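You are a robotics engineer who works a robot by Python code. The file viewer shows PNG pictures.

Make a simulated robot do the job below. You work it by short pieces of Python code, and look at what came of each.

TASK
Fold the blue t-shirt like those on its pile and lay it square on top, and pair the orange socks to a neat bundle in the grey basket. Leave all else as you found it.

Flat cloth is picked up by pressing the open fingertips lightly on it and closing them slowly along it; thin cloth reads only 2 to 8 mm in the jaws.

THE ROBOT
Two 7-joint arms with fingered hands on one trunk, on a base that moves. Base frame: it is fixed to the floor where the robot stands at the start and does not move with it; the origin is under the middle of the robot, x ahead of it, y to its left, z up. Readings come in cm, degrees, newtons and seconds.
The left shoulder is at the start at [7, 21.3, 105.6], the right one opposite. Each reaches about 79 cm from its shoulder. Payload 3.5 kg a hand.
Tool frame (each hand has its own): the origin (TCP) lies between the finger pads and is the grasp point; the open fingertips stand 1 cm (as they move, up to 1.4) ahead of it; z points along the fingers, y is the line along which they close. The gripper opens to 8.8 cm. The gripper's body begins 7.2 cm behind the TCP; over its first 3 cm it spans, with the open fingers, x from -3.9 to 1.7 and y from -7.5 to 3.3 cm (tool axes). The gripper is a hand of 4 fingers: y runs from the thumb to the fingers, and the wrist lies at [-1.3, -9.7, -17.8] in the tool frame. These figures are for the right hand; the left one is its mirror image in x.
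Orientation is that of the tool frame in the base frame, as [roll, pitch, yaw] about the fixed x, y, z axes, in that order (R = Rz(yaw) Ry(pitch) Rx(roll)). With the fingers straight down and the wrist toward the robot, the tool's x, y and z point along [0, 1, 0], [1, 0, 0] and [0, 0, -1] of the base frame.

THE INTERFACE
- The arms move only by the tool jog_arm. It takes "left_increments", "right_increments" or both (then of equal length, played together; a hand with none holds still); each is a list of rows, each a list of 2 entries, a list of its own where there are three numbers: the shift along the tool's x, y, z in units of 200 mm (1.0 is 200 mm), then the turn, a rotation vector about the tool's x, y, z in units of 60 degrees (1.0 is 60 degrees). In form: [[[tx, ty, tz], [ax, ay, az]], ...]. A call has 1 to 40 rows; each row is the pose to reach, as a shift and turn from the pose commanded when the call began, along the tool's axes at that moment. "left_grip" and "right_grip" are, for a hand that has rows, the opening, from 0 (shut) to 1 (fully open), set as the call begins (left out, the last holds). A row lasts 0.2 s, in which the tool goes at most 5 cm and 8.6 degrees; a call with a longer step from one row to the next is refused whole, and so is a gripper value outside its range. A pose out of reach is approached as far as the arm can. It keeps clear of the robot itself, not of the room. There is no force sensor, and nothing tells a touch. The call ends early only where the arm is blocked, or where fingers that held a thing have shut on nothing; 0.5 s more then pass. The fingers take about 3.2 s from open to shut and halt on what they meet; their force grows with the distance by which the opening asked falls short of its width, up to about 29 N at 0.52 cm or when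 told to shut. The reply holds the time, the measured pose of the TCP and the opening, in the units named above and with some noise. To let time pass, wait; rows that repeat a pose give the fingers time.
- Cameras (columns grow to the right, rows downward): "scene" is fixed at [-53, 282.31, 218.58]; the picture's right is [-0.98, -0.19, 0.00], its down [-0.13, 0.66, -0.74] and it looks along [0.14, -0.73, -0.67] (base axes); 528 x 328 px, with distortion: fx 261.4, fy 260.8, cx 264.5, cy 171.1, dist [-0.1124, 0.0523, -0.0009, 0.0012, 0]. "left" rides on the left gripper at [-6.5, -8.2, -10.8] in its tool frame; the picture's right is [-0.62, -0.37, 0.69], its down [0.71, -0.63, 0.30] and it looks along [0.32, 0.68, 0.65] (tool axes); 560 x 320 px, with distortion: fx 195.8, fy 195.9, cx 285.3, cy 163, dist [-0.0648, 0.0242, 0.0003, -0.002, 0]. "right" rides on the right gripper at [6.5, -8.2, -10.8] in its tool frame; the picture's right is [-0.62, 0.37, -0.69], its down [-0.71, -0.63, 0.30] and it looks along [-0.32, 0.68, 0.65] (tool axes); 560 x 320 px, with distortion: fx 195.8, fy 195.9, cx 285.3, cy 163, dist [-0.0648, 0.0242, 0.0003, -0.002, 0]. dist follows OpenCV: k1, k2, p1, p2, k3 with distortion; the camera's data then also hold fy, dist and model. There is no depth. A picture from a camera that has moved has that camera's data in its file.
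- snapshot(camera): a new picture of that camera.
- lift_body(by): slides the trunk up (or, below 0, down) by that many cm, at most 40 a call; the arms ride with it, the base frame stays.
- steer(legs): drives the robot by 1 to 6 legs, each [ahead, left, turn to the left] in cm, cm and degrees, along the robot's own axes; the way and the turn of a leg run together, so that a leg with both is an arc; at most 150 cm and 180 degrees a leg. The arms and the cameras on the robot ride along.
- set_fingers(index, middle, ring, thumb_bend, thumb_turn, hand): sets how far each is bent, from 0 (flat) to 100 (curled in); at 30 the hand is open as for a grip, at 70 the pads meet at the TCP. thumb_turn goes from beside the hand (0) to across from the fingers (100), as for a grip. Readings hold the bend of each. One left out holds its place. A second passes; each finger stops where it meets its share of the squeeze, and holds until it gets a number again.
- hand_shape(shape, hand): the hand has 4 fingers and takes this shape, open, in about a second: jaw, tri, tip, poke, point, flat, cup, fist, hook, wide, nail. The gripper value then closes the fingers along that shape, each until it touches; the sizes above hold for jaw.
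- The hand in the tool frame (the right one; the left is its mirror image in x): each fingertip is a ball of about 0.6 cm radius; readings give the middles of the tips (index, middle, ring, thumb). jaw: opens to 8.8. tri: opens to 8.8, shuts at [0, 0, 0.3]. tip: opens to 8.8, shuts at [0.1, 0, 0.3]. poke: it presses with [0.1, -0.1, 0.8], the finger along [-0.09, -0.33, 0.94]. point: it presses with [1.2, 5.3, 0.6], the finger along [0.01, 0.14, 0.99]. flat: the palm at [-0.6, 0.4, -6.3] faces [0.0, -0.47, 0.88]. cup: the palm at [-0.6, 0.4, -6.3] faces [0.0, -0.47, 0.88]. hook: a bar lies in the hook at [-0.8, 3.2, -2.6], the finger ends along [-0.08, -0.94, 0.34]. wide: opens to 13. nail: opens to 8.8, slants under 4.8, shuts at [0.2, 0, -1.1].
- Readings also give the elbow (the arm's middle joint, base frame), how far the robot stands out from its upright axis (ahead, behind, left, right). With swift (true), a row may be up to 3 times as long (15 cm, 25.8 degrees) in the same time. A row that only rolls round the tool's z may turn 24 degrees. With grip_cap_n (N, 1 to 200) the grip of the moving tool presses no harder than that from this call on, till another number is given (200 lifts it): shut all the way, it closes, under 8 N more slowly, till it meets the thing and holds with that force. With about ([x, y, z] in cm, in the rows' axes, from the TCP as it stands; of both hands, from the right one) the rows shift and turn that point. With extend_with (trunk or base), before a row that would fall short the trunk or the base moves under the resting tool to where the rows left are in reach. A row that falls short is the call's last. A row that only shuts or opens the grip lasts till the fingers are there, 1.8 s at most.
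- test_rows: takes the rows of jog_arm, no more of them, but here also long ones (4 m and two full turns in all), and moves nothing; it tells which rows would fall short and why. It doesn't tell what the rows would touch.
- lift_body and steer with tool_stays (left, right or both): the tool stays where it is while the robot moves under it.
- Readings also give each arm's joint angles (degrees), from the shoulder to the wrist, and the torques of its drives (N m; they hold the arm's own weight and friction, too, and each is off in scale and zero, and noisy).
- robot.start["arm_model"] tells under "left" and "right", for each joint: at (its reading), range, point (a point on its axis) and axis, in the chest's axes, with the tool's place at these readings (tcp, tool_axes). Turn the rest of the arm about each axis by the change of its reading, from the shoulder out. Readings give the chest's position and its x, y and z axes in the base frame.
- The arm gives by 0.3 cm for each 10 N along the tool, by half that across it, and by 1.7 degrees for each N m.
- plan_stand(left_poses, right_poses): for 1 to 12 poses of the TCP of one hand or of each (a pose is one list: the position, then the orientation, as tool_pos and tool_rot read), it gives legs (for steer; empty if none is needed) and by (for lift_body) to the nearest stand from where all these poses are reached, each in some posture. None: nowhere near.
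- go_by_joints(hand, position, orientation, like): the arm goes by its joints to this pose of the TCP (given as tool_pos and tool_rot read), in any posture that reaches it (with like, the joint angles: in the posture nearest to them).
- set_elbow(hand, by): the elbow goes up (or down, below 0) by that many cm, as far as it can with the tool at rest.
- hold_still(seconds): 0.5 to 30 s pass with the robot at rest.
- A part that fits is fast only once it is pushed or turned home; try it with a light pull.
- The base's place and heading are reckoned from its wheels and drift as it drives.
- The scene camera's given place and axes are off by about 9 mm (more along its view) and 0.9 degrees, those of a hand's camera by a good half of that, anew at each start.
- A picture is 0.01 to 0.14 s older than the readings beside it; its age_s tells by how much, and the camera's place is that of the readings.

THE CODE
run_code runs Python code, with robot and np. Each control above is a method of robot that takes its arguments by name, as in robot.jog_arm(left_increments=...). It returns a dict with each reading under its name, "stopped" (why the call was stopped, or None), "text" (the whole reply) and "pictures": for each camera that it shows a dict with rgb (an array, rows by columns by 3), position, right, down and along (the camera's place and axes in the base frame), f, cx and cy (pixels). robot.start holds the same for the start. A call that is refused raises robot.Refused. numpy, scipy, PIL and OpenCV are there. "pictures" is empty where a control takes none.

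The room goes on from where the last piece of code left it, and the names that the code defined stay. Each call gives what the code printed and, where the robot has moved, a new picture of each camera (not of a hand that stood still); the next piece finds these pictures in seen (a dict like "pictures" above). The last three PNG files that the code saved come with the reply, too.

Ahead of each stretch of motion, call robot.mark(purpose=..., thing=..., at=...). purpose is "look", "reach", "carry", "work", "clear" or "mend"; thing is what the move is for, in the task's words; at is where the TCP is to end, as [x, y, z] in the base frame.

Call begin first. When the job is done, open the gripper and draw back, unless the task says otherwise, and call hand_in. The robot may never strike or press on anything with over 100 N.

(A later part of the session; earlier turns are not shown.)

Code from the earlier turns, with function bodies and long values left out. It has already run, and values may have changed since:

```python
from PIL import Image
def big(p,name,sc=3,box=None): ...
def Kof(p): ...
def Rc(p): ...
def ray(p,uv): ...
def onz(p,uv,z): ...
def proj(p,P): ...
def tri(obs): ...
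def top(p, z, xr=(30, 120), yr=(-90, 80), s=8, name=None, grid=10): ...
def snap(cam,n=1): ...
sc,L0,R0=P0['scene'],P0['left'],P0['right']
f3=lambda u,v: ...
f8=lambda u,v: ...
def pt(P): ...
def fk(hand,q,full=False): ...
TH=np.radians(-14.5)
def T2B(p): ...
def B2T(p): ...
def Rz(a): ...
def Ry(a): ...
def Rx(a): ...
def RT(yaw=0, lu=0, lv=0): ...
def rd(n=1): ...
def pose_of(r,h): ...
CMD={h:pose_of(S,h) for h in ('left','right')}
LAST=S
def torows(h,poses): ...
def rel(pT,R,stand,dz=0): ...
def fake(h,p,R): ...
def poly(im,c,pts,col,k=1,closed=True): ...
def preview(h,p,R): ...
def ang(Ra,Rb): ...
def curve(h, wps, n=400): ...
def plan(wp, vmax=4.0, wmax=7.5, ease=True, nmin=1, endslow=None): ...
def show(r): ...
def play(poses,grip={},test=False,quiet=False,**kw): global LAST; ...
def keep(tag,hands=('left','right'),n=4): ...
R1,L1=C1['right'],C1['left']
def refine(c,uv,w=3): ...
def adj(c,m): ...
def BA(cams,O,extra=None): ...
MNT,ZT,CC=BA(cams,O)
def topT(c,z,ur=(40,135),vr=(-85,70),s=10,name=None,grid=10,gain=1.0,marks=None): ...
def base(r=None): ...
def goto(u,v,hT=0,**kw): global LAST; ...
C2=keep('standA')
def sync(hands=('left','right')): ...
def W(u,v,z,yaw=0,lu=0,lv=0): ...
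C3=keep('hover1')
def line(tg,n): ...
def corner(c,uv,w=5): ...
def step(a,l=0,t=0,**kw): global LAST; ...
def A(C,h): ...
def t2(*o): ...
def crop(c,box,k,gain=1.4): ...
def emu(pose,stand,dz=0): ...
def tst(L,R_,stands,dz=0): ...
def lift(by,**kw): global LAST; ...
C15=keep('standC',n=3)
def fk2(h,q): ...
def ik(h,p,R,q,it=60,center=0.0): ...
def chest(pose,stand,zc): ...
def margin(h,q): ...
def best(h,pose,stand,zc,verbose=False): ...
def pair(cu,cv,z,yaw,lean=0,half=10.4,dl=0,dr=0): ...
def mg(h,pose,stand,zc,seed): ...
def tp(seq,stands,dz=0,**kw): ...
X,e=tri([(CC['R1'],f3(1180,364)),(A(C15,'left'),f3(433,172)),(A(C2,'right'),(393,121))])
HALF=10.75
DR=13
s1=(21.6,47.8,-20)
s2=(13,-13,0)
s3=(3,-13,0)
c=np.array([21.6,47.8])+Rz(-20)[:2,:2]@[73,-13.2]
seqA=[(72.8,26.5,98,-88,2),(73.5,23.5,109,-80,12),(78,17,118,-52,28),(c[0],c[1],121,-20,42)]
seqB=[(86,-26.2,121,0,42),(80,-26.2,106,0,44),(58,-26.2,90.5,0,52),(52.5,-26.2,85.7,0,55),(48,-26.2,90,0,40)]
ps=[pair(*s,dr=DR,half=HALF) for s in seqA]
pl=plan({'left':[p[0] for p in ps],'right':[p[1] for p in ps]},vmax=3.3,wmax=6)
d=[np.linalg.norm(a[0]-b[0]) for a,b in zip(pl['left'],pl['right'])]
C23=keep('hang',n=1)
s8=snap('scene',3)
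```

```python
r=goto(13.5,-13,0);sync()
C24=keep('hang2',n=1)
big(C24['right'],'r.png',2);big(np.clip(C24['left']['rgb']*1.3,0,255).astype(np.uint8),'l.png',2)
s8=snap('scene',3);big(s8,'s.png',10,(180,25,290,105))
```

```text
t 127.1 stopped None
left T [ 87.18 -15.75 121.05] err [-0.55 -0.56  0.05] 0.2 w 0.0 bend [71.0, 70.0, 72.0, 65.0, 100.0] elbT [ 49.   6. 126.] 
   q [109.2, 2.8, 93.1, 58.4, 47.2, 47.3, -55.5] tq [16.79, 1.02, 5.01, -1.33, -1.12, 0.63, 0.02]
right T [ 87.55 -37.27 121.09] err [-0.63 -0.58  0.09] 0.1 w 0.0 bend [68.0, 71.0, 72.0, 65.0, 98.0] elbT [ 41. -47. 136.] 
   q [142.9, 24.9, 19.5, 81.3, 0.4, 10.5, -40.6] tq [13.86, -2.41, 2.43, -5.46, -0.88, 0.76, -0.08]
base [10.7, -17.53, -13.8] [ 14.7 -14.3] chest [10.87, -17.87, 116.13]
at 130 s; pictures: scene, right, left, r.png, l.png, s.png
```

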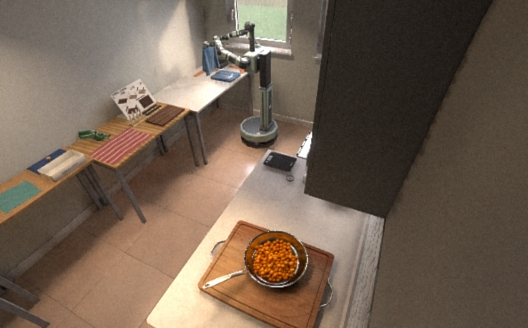

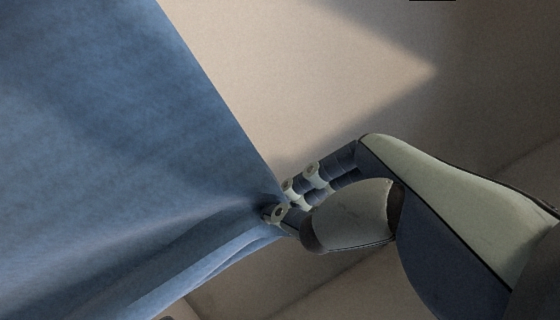

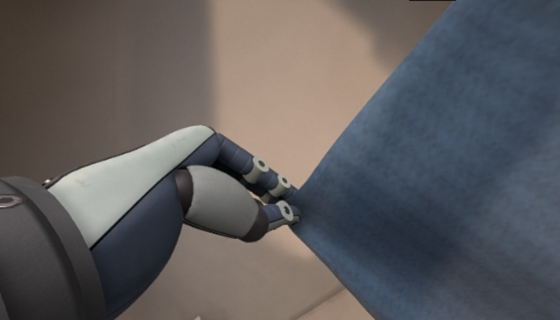

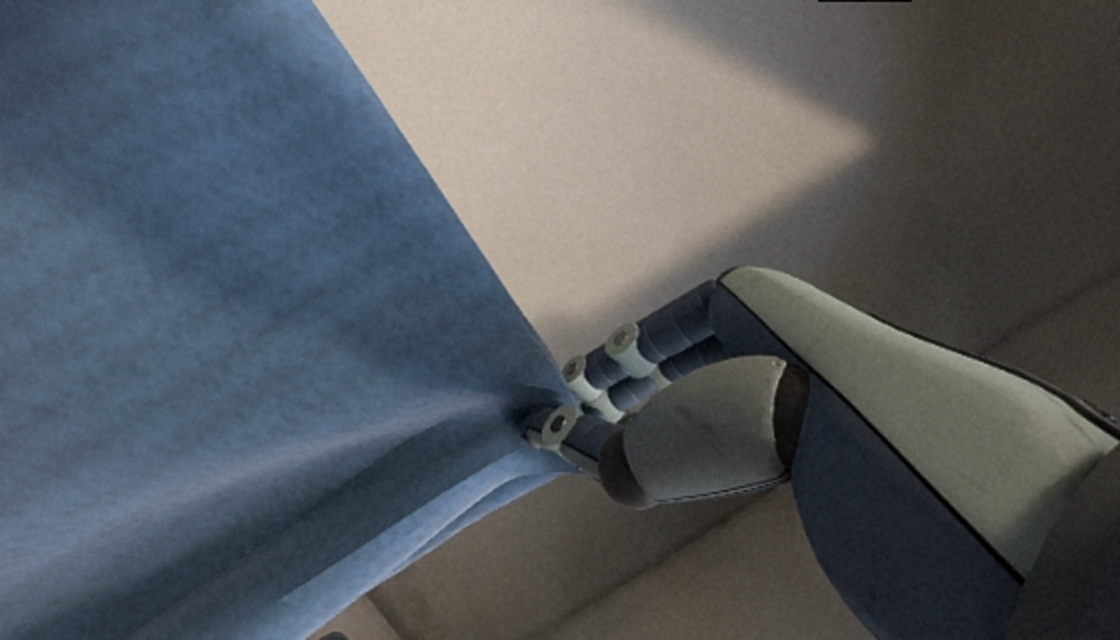

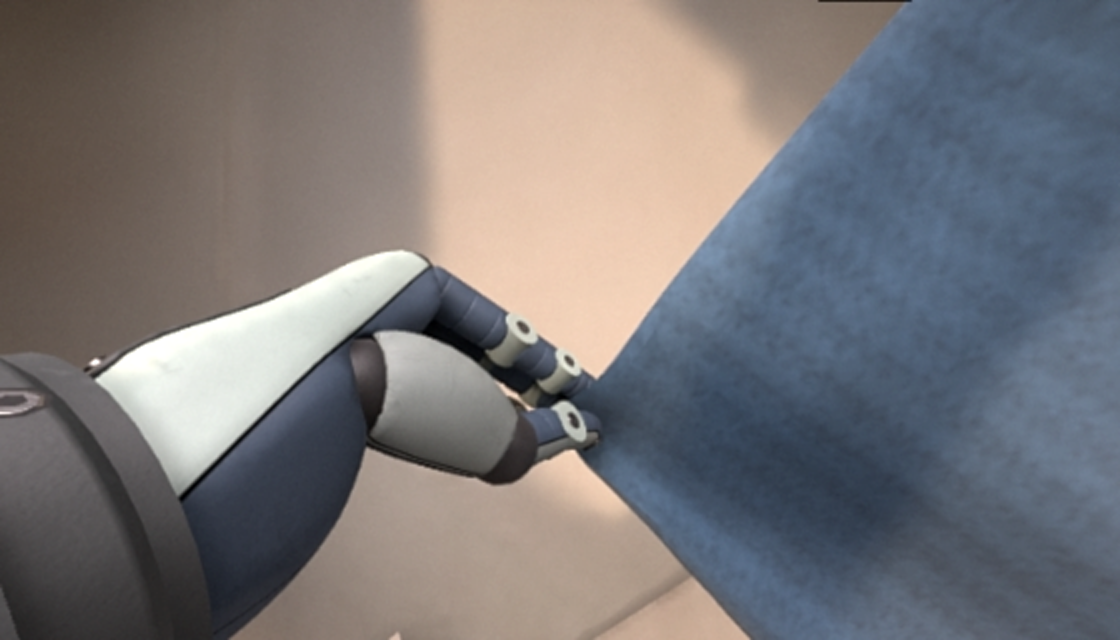

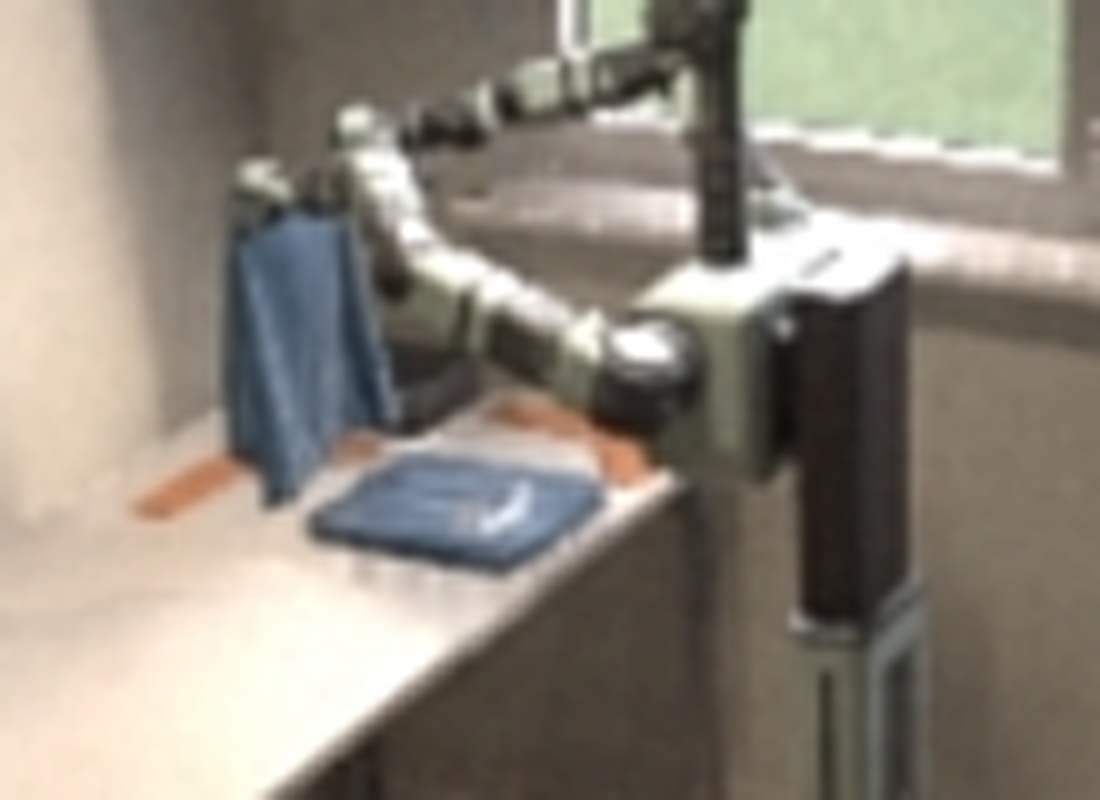

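```python
def prs(seq):
    ps=[pair(*s,dr=DR,half=HALF) for s in seq];return {'left':[p[0] for p in ps],'right':[p[1] for p in ps]}
CV=-26.3
pl=plan(prs([(84.5,CV,117,0,42),(81,CV,113,0,43),(75.5,CV,106,0,44)]),vmax=2.4)
r=play(pl,test=True)
if 'every row' in r['text']:
    r=play(pl)
    r=step(-9.5,0,-0.5)
    C25=keep('lay1',n=1)
    big(C25['right'],'r.png',2);big(np.clip(C25['left']['rgb']*1.3,0,255).astype(np.uint8),'l.png',2)
    s8=snap('scene',3);big(s8,'s.png',10,(180,25,290,105))
```

```text
10 rows: every row is in reach
t 137.4 stopped None
left T [ 75.49 -15.7  105.99] err [-0.01 -0.15 -0.01] 0.2 w 0.0 bend [71.0, 70.0, 72.0, 65.0, 100.0] elbT [ 51.  11. 116.] 
   q [88.8, 13.0, 96.9, 98.7, 65.7, 79.8, -31.4] tq [14.32, -0.35, 6.38, 0.3, -0.44, 0.89, 0.06]
right T [ 75.51 -37.24 105.95] err [ 0.01 -0.19 -0.05] 0.4 w 0.0 bend [67.0, 71.0, 72.0, 65.0, 98.0] elbT [ 39. -53. 133.] 
   q [141.4, 35.9, 8.1, 118.6, -21.2, 45.8, -62.2] tq [11.55, -4.56, 2.84, -2.64, -1.03, 0.6, 0.01]
base [10.69, -17.54, -13.8] [ 14.7 -14.3] chest [10.76, -17.99, 116.1]
t 139.1 stopped None
left T [ 66.01 -16.37 105.96] err [0. 0. 0.] 0.0 w 0.0 bend [71.0, 70.0, 72.0, 65.0, 100.0] elbT [ 41.  11. 116.] 
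   q [88.9, 13.0, 96.6, 98.6, 65.5, 79.6, -31.4] tq [15.09, -0.07, 6.07, -0.13, -0.56, 0.75, 0.03]
right T [ 65.89 -37.93 105.97] err [0. 0. 0.] 0.0 w 0.0 bend [67.0, 71.0, 72.0, 65.0, 98.0] elbT [ 30. -53. 133.] 
   q [141.2, 35.8, 7.9, 118.6, -21.7, 46.0, -62.8] tq [11.11, -4.44, 3.28, -2.86, -1.0, 0.59, 0.05]
base [1.47, -15.75, -14.5] [  5.4 -14.9] chest [1.58, -15.78, 116.12]
at 140 s; pictures: scene, right, left, r.png, l.png, s.png
```

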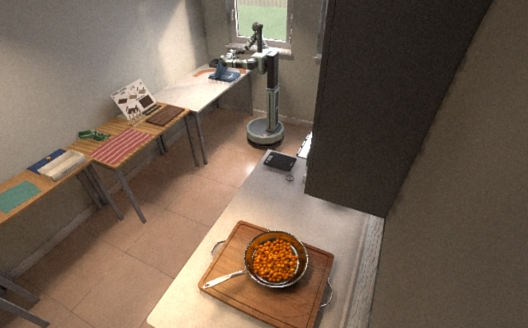

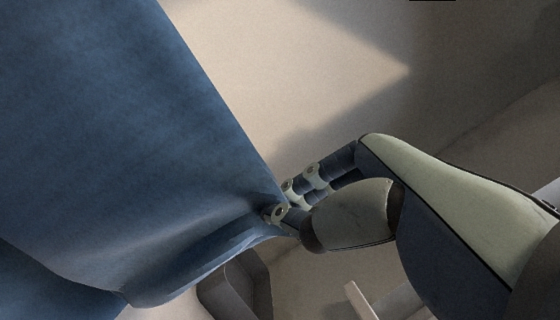

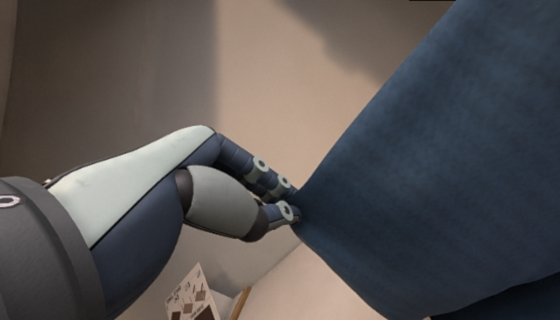

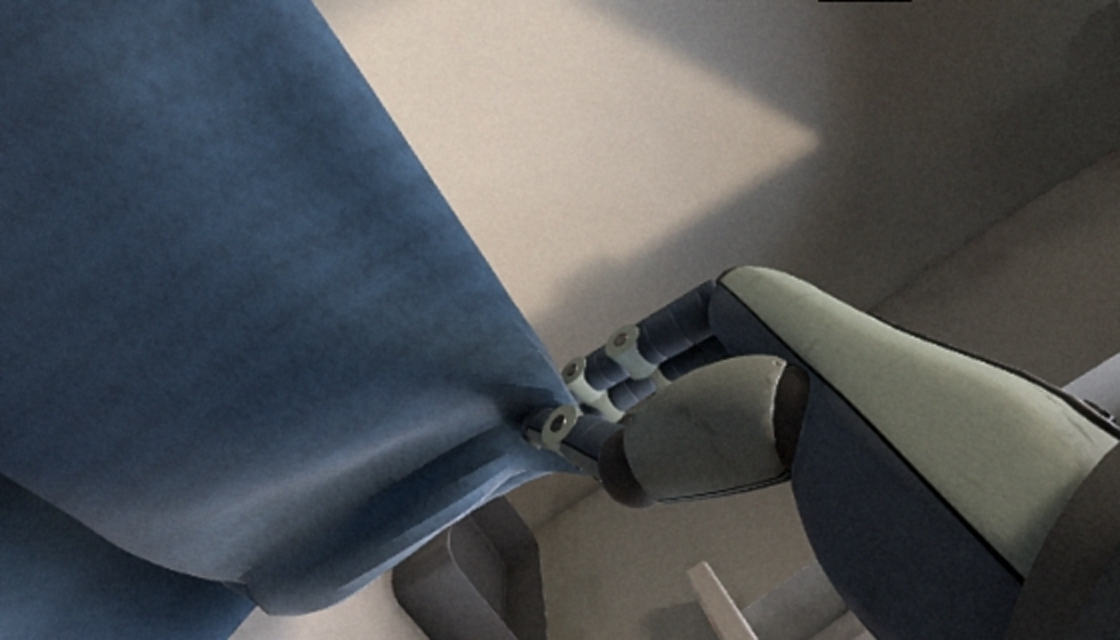

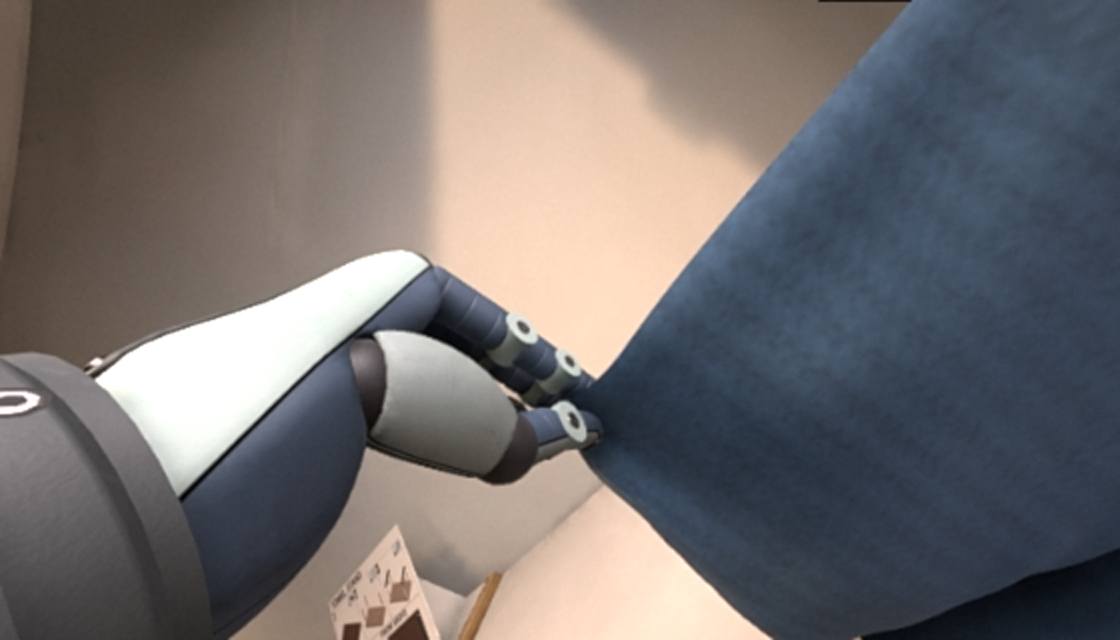

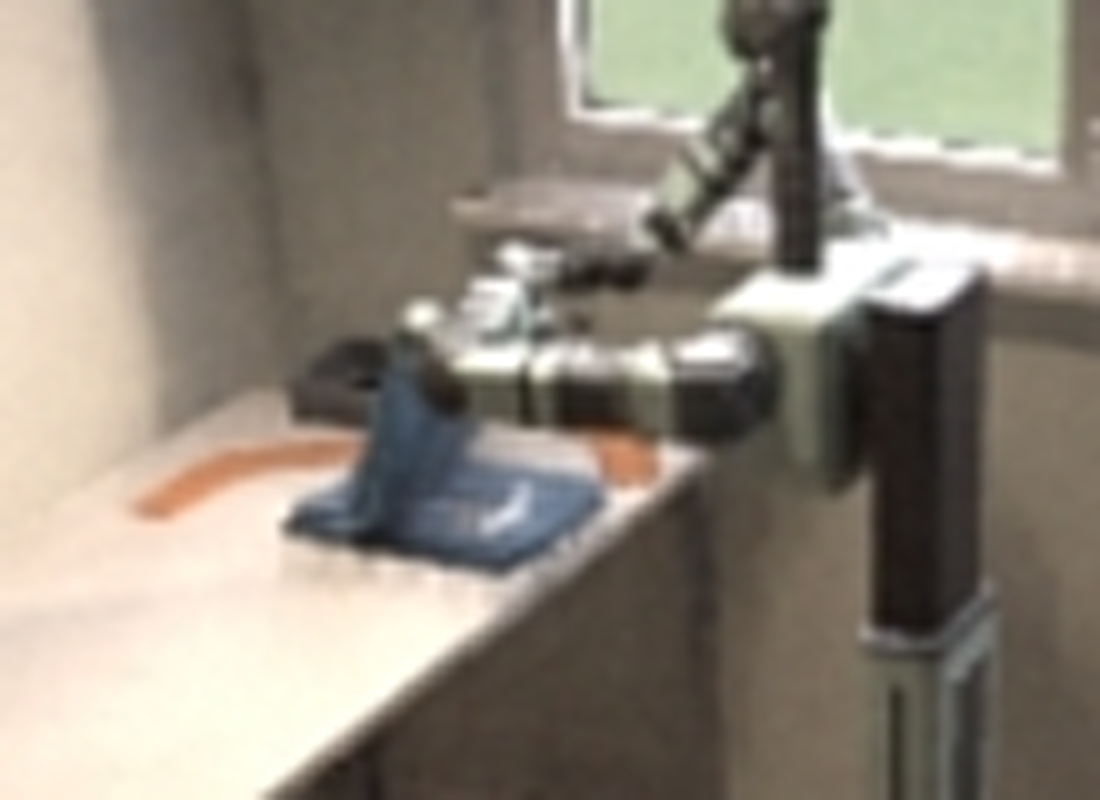

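```python
f2=lambda u,v:((u+.5)/2-.5,(v+.5)/2-.5)
c=A(C25,'right')
for uv in ((230,638),(257,607),(270,613),(240,583)): print(uv,B2T(onz(c,f2(*uv),83.6)).round(1),B2T(onz(c,f2(*uv),85)).round(1))
for uv in ((393,575),(400,603),(430,638)): print('basket foot',B2T(onz(c,f2(*uv),80.5)).round(1))
for uv in ((905,270),(908,380),(925,410)): print('basket foot R1',B2T(onz(CC['R1'],f3(*uv),80.5)).round(1))
print(proj(c,T2B([89.7,-68.2,108.8]))*2,proj(c,T2B([89.,-67.4,106.4]))*2)
```

```text
(230, 638) [ 72.3 -41.1  83.6] [ 71.1 -40.6  85. ]
(257, 607) [ 74.4 -41.1  83.6] [ 73.  -40.7  85. ]
(270, 613) [ 74.7 -42.   83.6] [ 73.3 -41.5  85. ]
(240, 583) [ 74.6 -39.4  83.6] [ 73.3 -39.   85. ]
basket foot [ 88.9 -51.3  80.5]
basket foot [ 87.1 -53.3  80.5]
basket foot [ 87.1 -58.2  80.5]
basket foot R1 [110.4 -51.1  80.5]
basket foot R1 [ 91.6 -50.6  80.5]
basket foot R1 [ 88.6 -53.6  80.5]
[[699.05790383 537.15025569]] [[680.74599321 548.17020678]]
at 140 s; pictures: none, as the robot has not moved
```

```python
CV=-26.9
pl=plan(prs([(59.5,CV,96,0,49),(54,CV,88.8,0,54)]),vmax=2.4)
r=play(pl,test=True)
tp([(59.5,CV,96,0,49),(54,CV,88.8,0,54),(51,CV,85.8,0,55),(47,CV,89,0,45)],[(5.4,-14.9,0)]*4,dr=DR,half=HALF)
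if 'every row' in r['text']:
    r=play(pl)
    C26=keep('lay2',n=1)
    big(C26['right'],'r.png',3);big(np.clip(C26['left']['rgb']*1.5,0,255).astype(np.uint8),'l.png',3)
    s8=snap('scene',3);big(s8,'s.png',10,(180,25,290,105))
```

```text
11 rows: every row is in reach
4 rows: left hand would fall short: row 3, 4 (row 3: joint 6 at its end (1 is at the shoulder); short by 1.6 cm and 0.0 degrees; the last pose is in reach with the trunk moved by 10.0 cm; with extend_with the robot looks for a place from which the rows are in reach)
t 142.8 stopped None
left T [ 53.89 -16.17  88.85] err [-0.11 -0.02  0.05] 0.2 w 0.0 bend [71.0, 70.0, 72.0, 65.0, 100.0] elbT [ 40.   8. 106.] 
   q [72.7, 6.8, 66.2, 105.8, 50.1, 115.8, -17.6] tq [12.06, -1.92, 5.01, 1.32, -0.13, 0.73, 0.11]
right T [ 53.99 -37.71  88.84] err [-0.01 -0.06  0.04] 0.2 w 0.0 bend [67.0, 71.0, 72.0, 65.0, 98.0] elbT [ 26. -60. 105.] 
   q [58.5, 57.9, 52.4, 119.3, -84.0, 26.2, -149.3] tq [7.88, 3.14, 2.58, 3.59, -1.01, -0.34, 0.03]
base [1.48, -15.75, -14.5] [  5.4 -14.9] chest [1.5, -15.79, 116.05]
at 143 s; pictures: scene, right, left, r.png, l.png, s.png
```

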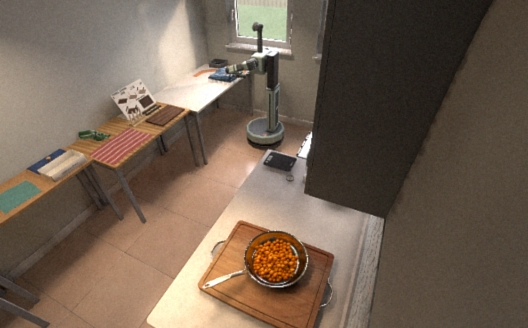

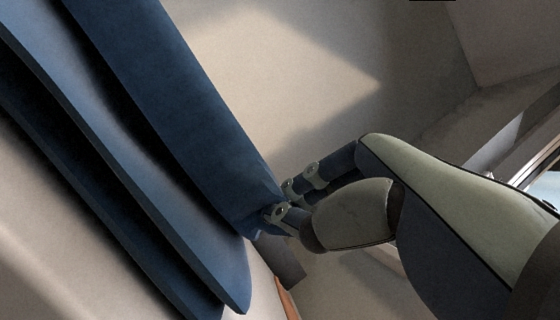

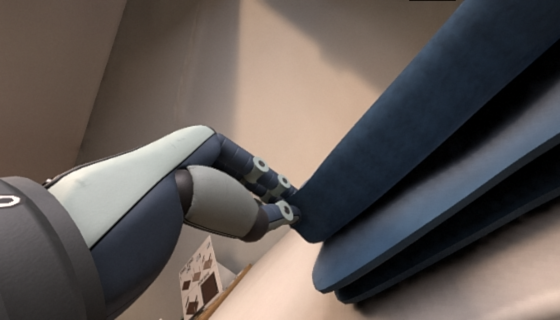

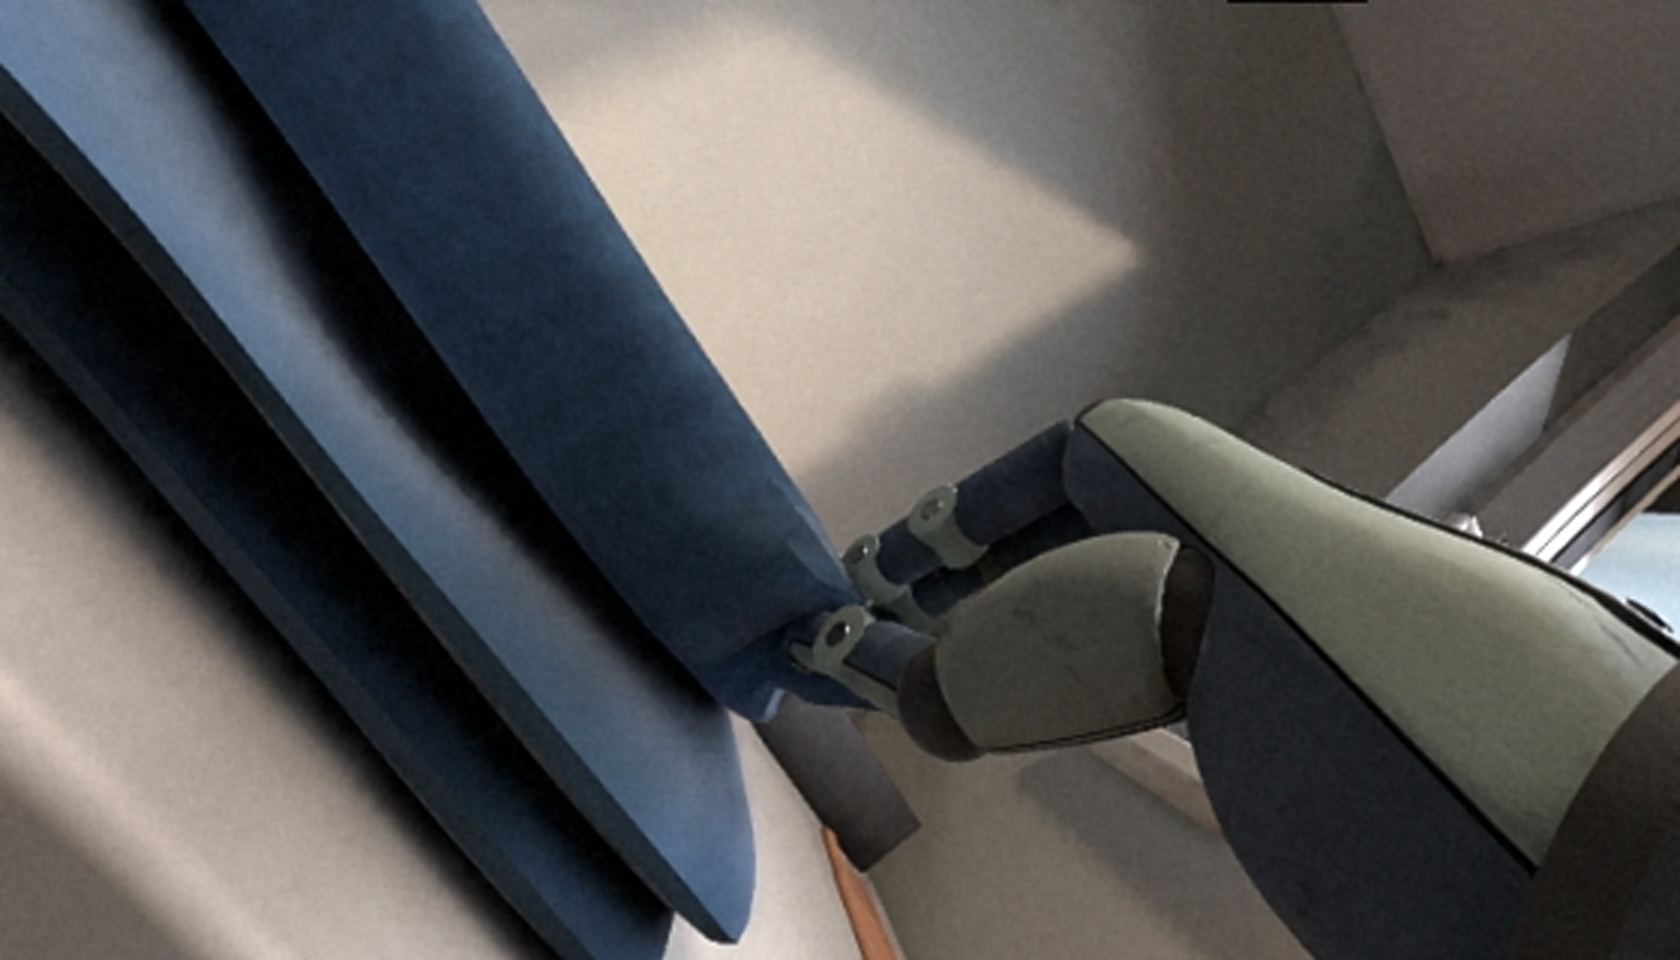

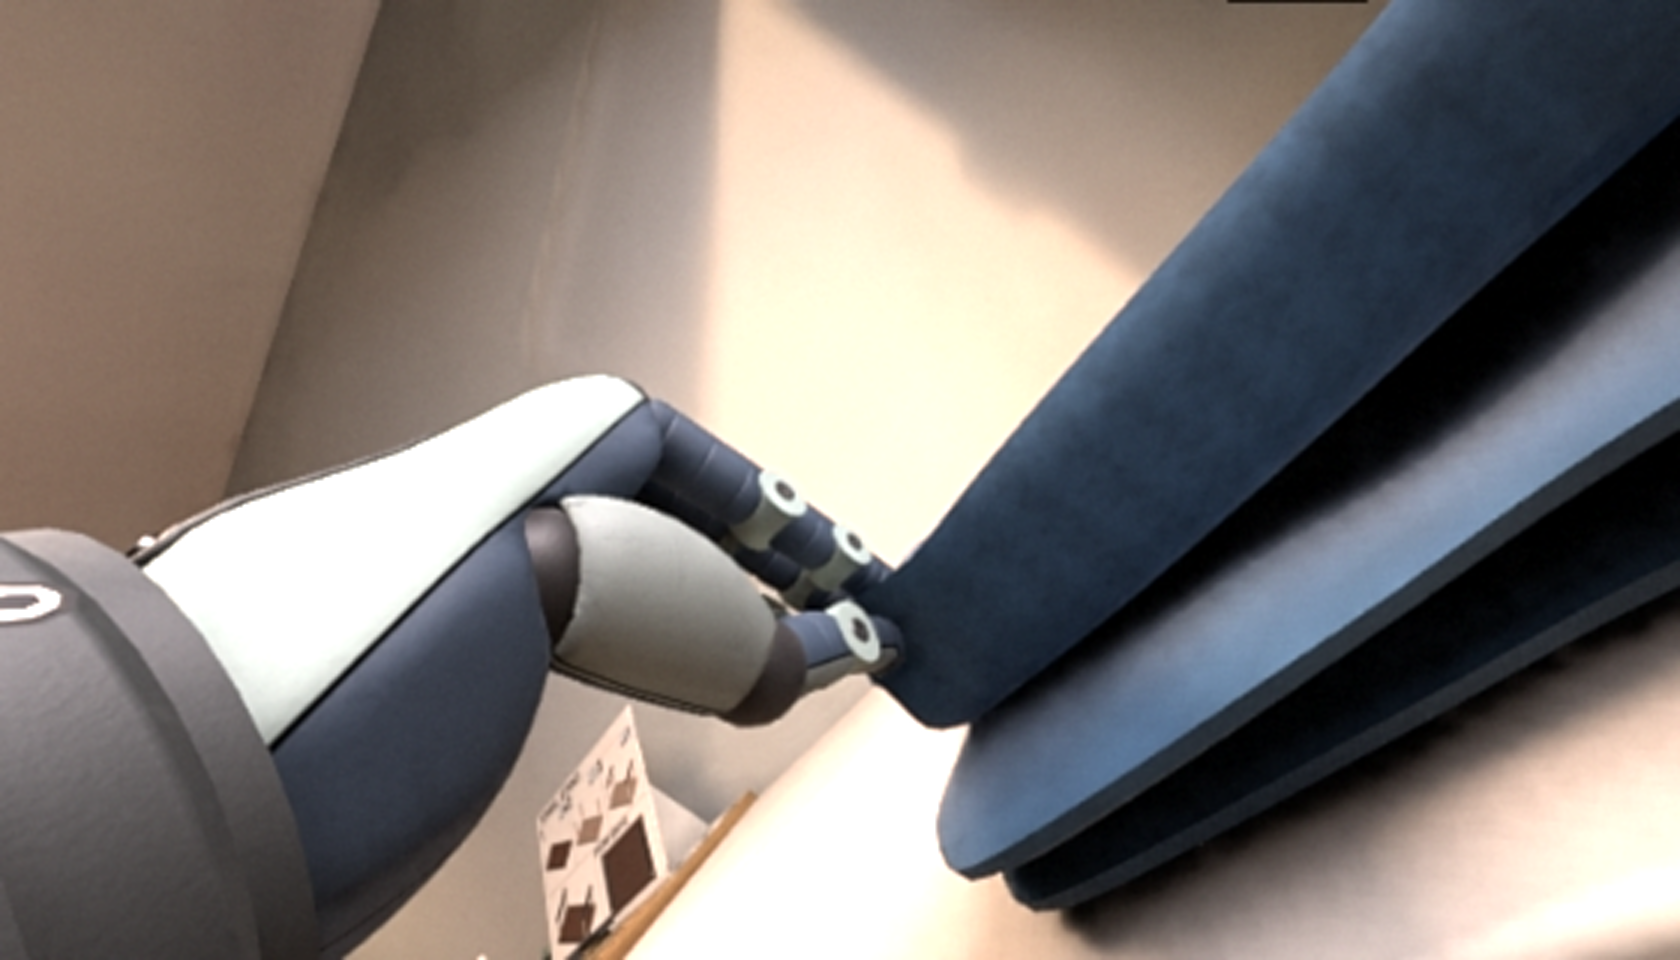

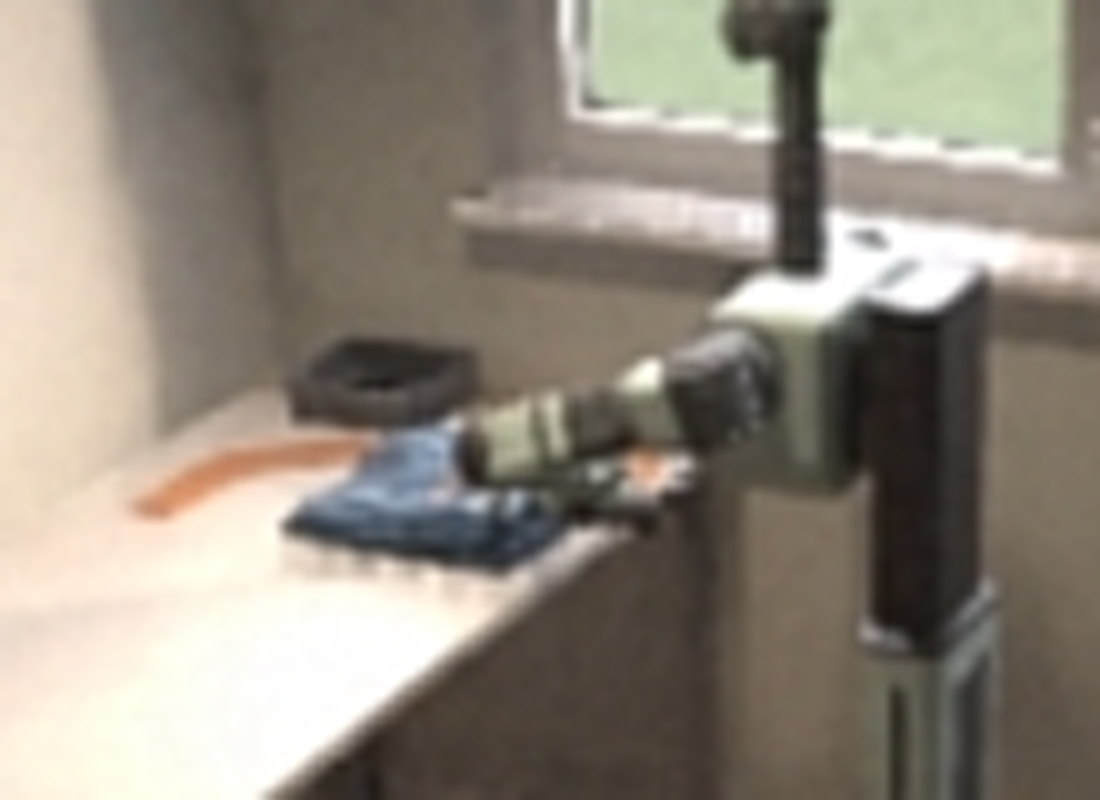

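```python
cr,cl=A(C26,'right'),A(C26,'left')
print(B2T(cr['position']),B2T(cl['position']))
for z in (82,82.5,83):
    print(z,'R',[B2T(onz(cr,f3(*uv),z)).round(1)[:2] for uv in ((0,90),(300,440),(725,935))],'L',[B2T(onz(cl,f3(*uv),z)).round(1)[:2] for uv in ((1680,420),(1300,665),(972,872))])
print('table edge',[B2T(onz(cr,f3(*uv),80.4)).round(1)[:2] for uv in ((0,700),(250,950))],[B2T(onz(cl,f3(*uv),80.4)).round(1)[:2] for uv in ((1680,890),(1500,955))])
Image.fromarray(np.hstack([topT(sc,84,(40,110),(-55,5),10,grid=10),topT(s8,84,(40,110),(-55,5),10)])).save('s.png')
```

```text
[ 39.87033317 -32.92545658  87.85347218] [ 40.27773018 -22.81798484  88.35317996]
82 R [array([ 53.4, -21.3]), array([ 53.4, -28.3]), array([ 54.6, -43.1])] L [array([ 52.3, -28.3]), array([ 52.6, -22.2]), array([ 53.6, -13. ])]
82.5 R [array([ 52.3, -22.3]), array([ 52.2, -28.7]), array([ 53.4, -42.2])] L [array([ 51.3, -27.9]), array([ 51.7, -22.2]), array([ 52.5, -13.8])]
83 R [array([ 51.1, -23.3]), array([ 51.1, -29.1]), array([ 52.1, -41.4])] L [array([ 50.4, -27.5]), array([ 50.7, -22.3]), array([ 51.5, -14.5])]
table edge [array([ 48.4, -31. ]), array([ 48.3, -34.9])] [array([ 48.4, -23.3]), array([ 48.4, -21.5])]
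at 143 s; pictures: s.png
```

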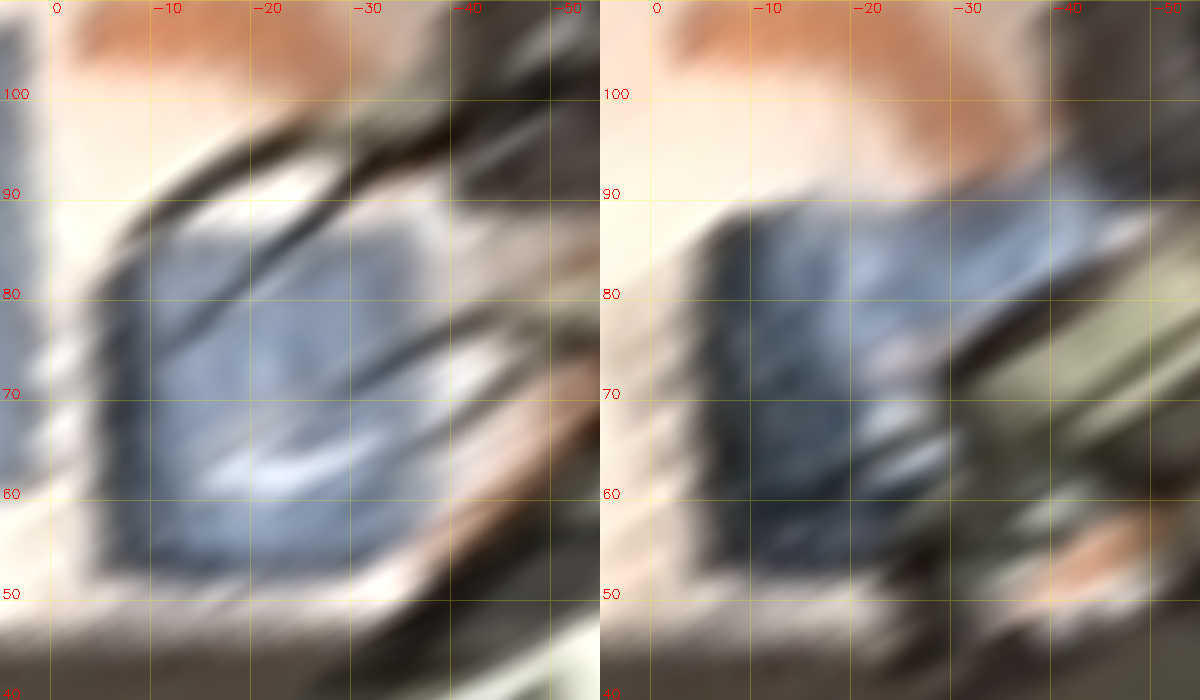

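```python
r=step(-2.7,0,0)
pl=line({h:w[0] for h,w in prs([(50.8,-27.0,85.6,0,52)]).items()},[0.3,0.65,0.9,1.0])
r=play(pl,test=True)
q0=np.array(LAST['right_joint angles']);b,hd=base();bT=B2T(b)
for seed in (q0,):
    p,R=chest(pl['right'][-1],(bT[0],bT[1],hd-np.degrees(TH)),116.05);q,e,pts=ik('right',p,R,seed);print(q.round(0),e,pts[3]+[bT[0],bT[1],116])
```

```text
t 144.5 stopped None
left T [ 51.18 -16.19  88.84] err [0. 0. 0.] 0.0 w 0.0 bend [71.0, 70.0, 72.0, 65.0, 100.0] elbT [ 37.   8. 106.] 
   q [72.7, 6.8, 66.2, 105.6, 50.2, 115.6, -17.5] tq [12.19, -1.83, 4.7, 1.36, -0.14, 0.73, 0.1]
right T [ 51.2  -37.74  88.82] err [0. 0. 0.] 0.0 w 0.0 bend [67.0, 71.0, 72.0, 65.0, 98.0] elbT [ 24. -60. 105.] 
   q [58.5, 57.8, 52.2, 119.2, -84.0, 26.2, -149.1] tq [8.17, 2.4, 3.06, 2.74, -1.03, -0.33, 0.02]
base [-1.32, -14.73, -14.2] [  2.4 -14.6] chest [-1.18, -15.11, 116.05]
4 rows: every row is in reach
[  56.   56.   52.  113.  -83.   26. -144.] 1.4509118735749317e-05 [ 23.4947089  -58.88493664 104.2892991 ]
at 145 s; pictures: scene, right, left
```

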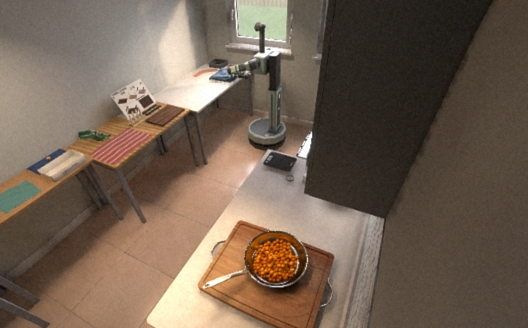

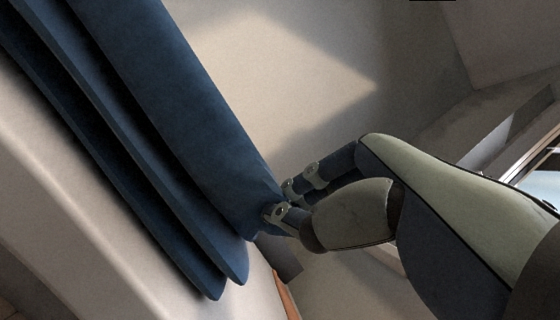

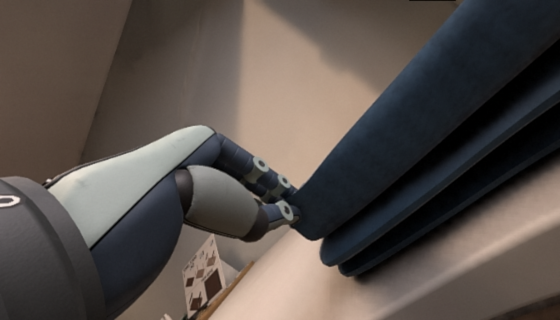

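```python
r=play(pl)
C27=keep('lay3',n=1)
big(np.clip(C27['right']['rgb']*1.5,0,255).astype(np.uint8),'r.png',2);big(np.clip(C27['left']['rgb']*1.8,0,255).astype(np.uint8),'l.png',2)
s9=snap('scene',5)
Image.fromarray(np.hstack([topT(sc,84,(40,110),(-55,5),10,grid=10),topT(s9,84,(40,110),(-55,5),10)])).save('s.png')
```

```text
t 146.0 stopped None
left T [ 50.73 -16.27  85.82] err [-0.07 -0.02  0.22] 0.5 w 0.0 bend [71.0, 70.0, 72.0, 65.0, 100.0] elbT [ 37.   6. 105.] 
   q [71.6, 4.4, 61.8, 101.6, 49.7, 113.9, -13.3] tq [9.38, -0.81, 3.89, 1.53, -0.16, -0.17, 0.0]
right T [ 50.72 -37.71  85.81] err [-0.08  0.04  0.21] 0.4 w 0.0 bend [67.0, 71.0, 72.0, 65.0, 98.0] elbT [ 22. -59. 103.] 
   q [49.9, 57.6, 60.0, 114.9, -80.1, 24.0, -146.9] tq [4.47, 3.61, 1.08, 2.56, -0.04, 0.44, -0.06]
base [-1.32, -14.73, -14.2] [  2.4 -14.6] chest [-1.29, -15.04, 116.01]
at 146 s; pictures: scene, right, left, r.png, l.png, s.png
```

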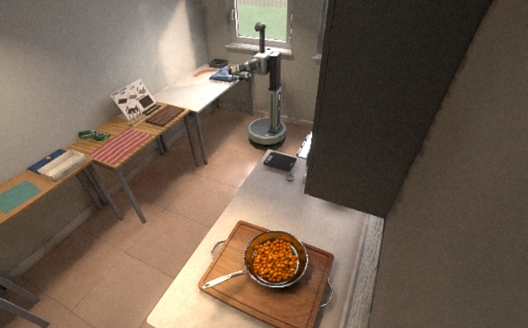

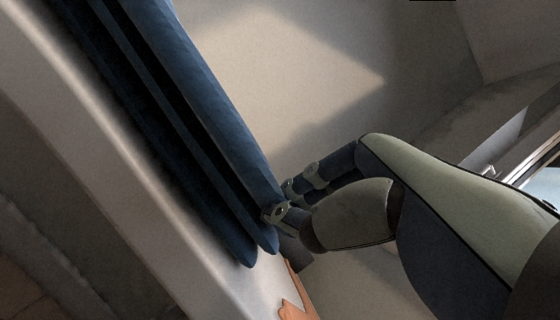

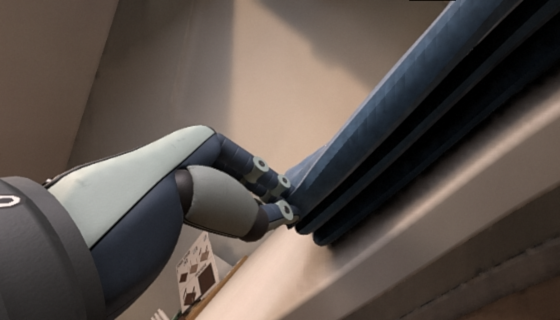

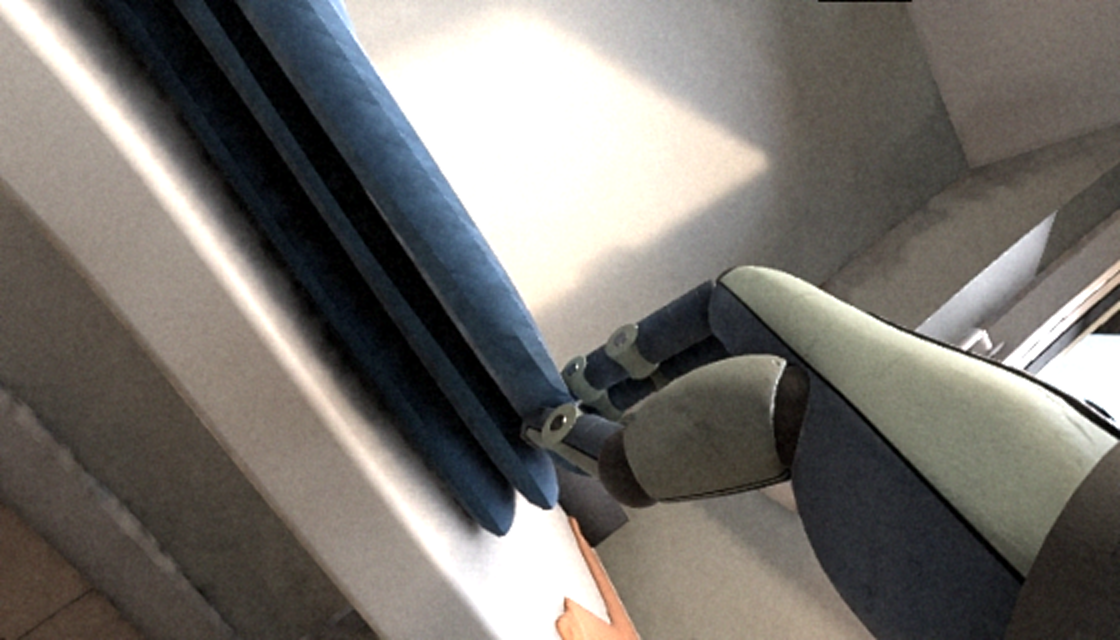

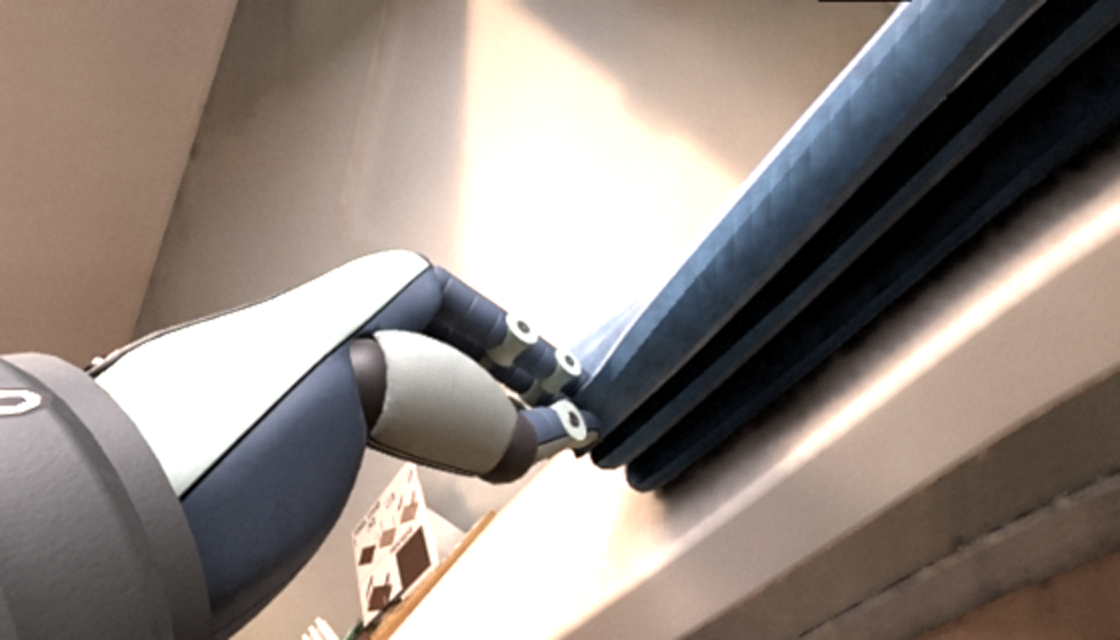

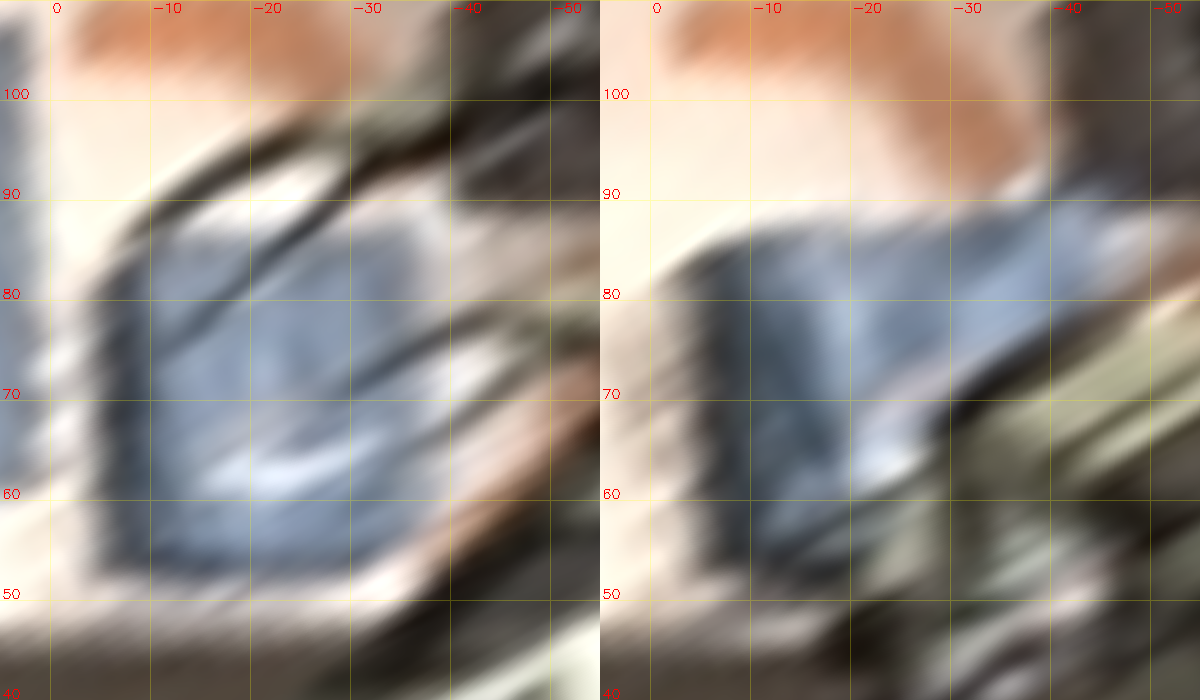

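```python
def sim(h,poses,q=None,stand=None,zc=None,center=0):
    b,hd=base();bT=B2T(b);stand=stand or (bT[0],bT[1],hd-np.degrees(TH));zc=zc or LAST['chest position'][2]
    q=np.array(LAST[h+'_joint angles']) if q is None else q;out=[]
    for ps in poses:
        p,R=chest(ps,stand,zc);q,e,pts=ik(h,p,R,q,14 if center else 40,center)
        el=Rz(stand[2])@pts[3]+[stand[0],stand[1],zc];out.append((q,e,el))
    return out
pa=line({h:w[0] for h,w in prs([(50.0,-27.0,86.9,0,52)]).items()},4)
pb={'left':[W(47,-16,88,0,-48),W(50,-12,98,-15,-28),W(56,-4,108,-30,-5)],'right':[W(47,-37.3,88,13,-48),W(50,-34,98,10,-28),W(56,-33,106,0,-10)]}
sv=dict(CMD)
for h in pa: CMD[h]=pa[h][-1]
pl=plan(pb,vmax=3.5);CMD.update(sv)
for cen in (0,6):
    o=sim('right',pa['right']+pl['right'],center=cen);print([tuple(x[2].round(0)[1:].astype(int).tolist()) for x in o],max(x[1] for x in o))
r=play({h:pa[h]+pl[h] for h in pa},test=True)
```

```text
[(-59, 104), (-60, 104), (-60, 104), (-60, 104), (-60, 104), (-61, 105), (-62, 107), (-62, 110), (-63, 115), (-61, 120), (-59, 123), (-57, 125), (-56, 126), (-55, 127), (-55, 128)] 0.007638169648768166
[(-60, 103), (-60, 103), (-60, 103), (-60, 103), (-61, 103), (-61, 104), (-62, 105), (-63, 108), (-63, 112), (-61, 116), (-59, 119), (-58, 122), (-56, 124), (-55, 126), (-55, 127)] 0.0001823013871101084
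15 rows: left hand would fall short: row 11, 12, 13, 14, 15 (row 11: joint 3, 7 at its end (1 is at the shoulder); short by 0.5 cm and 1.0 degrees; another posture of the arm reaches the last pose; with extend_with the robot looks for a place from which the rows are in reach)
at 146 s; pictures: scene
```

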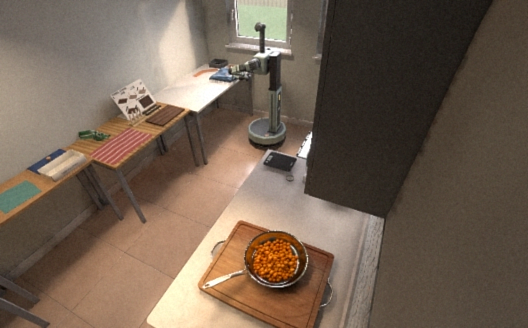

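```python
robot.mark(purpose='clear',thing='folded blue t-shirt',at=T2B([45,-8,87]).tolist())
pa=line({h:w[0] for h,w in prs([(49.6,-27.0,86.8,0,52)]).items()},5)
r=play(pa,grip={'left':0.32,'right':0.32})
C28=keep('rel4',n=1)
big(np.clip(C28['right']['rgb']*1.5,0,255).astype(np.uint8),'r.png',2);big(np.clip(C28['left']['rgb']*1.8,0,255).astype(np.uint8),'l.png',2)
```

```text
t 147.7 stopped None
left T [ 49.66 -16.2   86.8 ] err [0.06 0.05 0.  ] 0.4 w 2.7 bend [57.0, 57.0, 57.0, 58.0, 100.0] elbT [ 37.   7. 106.] 
   q [72.6, 5.5, 61.3, 106.0, 44.1, 115.6, -18.9] tq [11.05, -1.8, 5.02, 1.71, -0.22, 0.79, 0.06]
right T [ 49.63 -37.74  86.81] err [0.03 0.01 0.01] 0.3 w 2.94 bend [57.0, 57.0, 57.0, 57.0, 100.0] elbT [ 20. -61. 103.] 
   q [41.8, 61.1, 70.2, 119.6, -76.3, 21.6, -151.2] tq [6.73, 3.73, 2.64, 3.91, -1.08, -0.47, 0.0]
base [-1.32, -14.73, -14.2] [  2.4 -14.6] chest [-1.16, -15.11, 116.07]
at 148 s; pictures: scene, right, left, r.png, l.png
```

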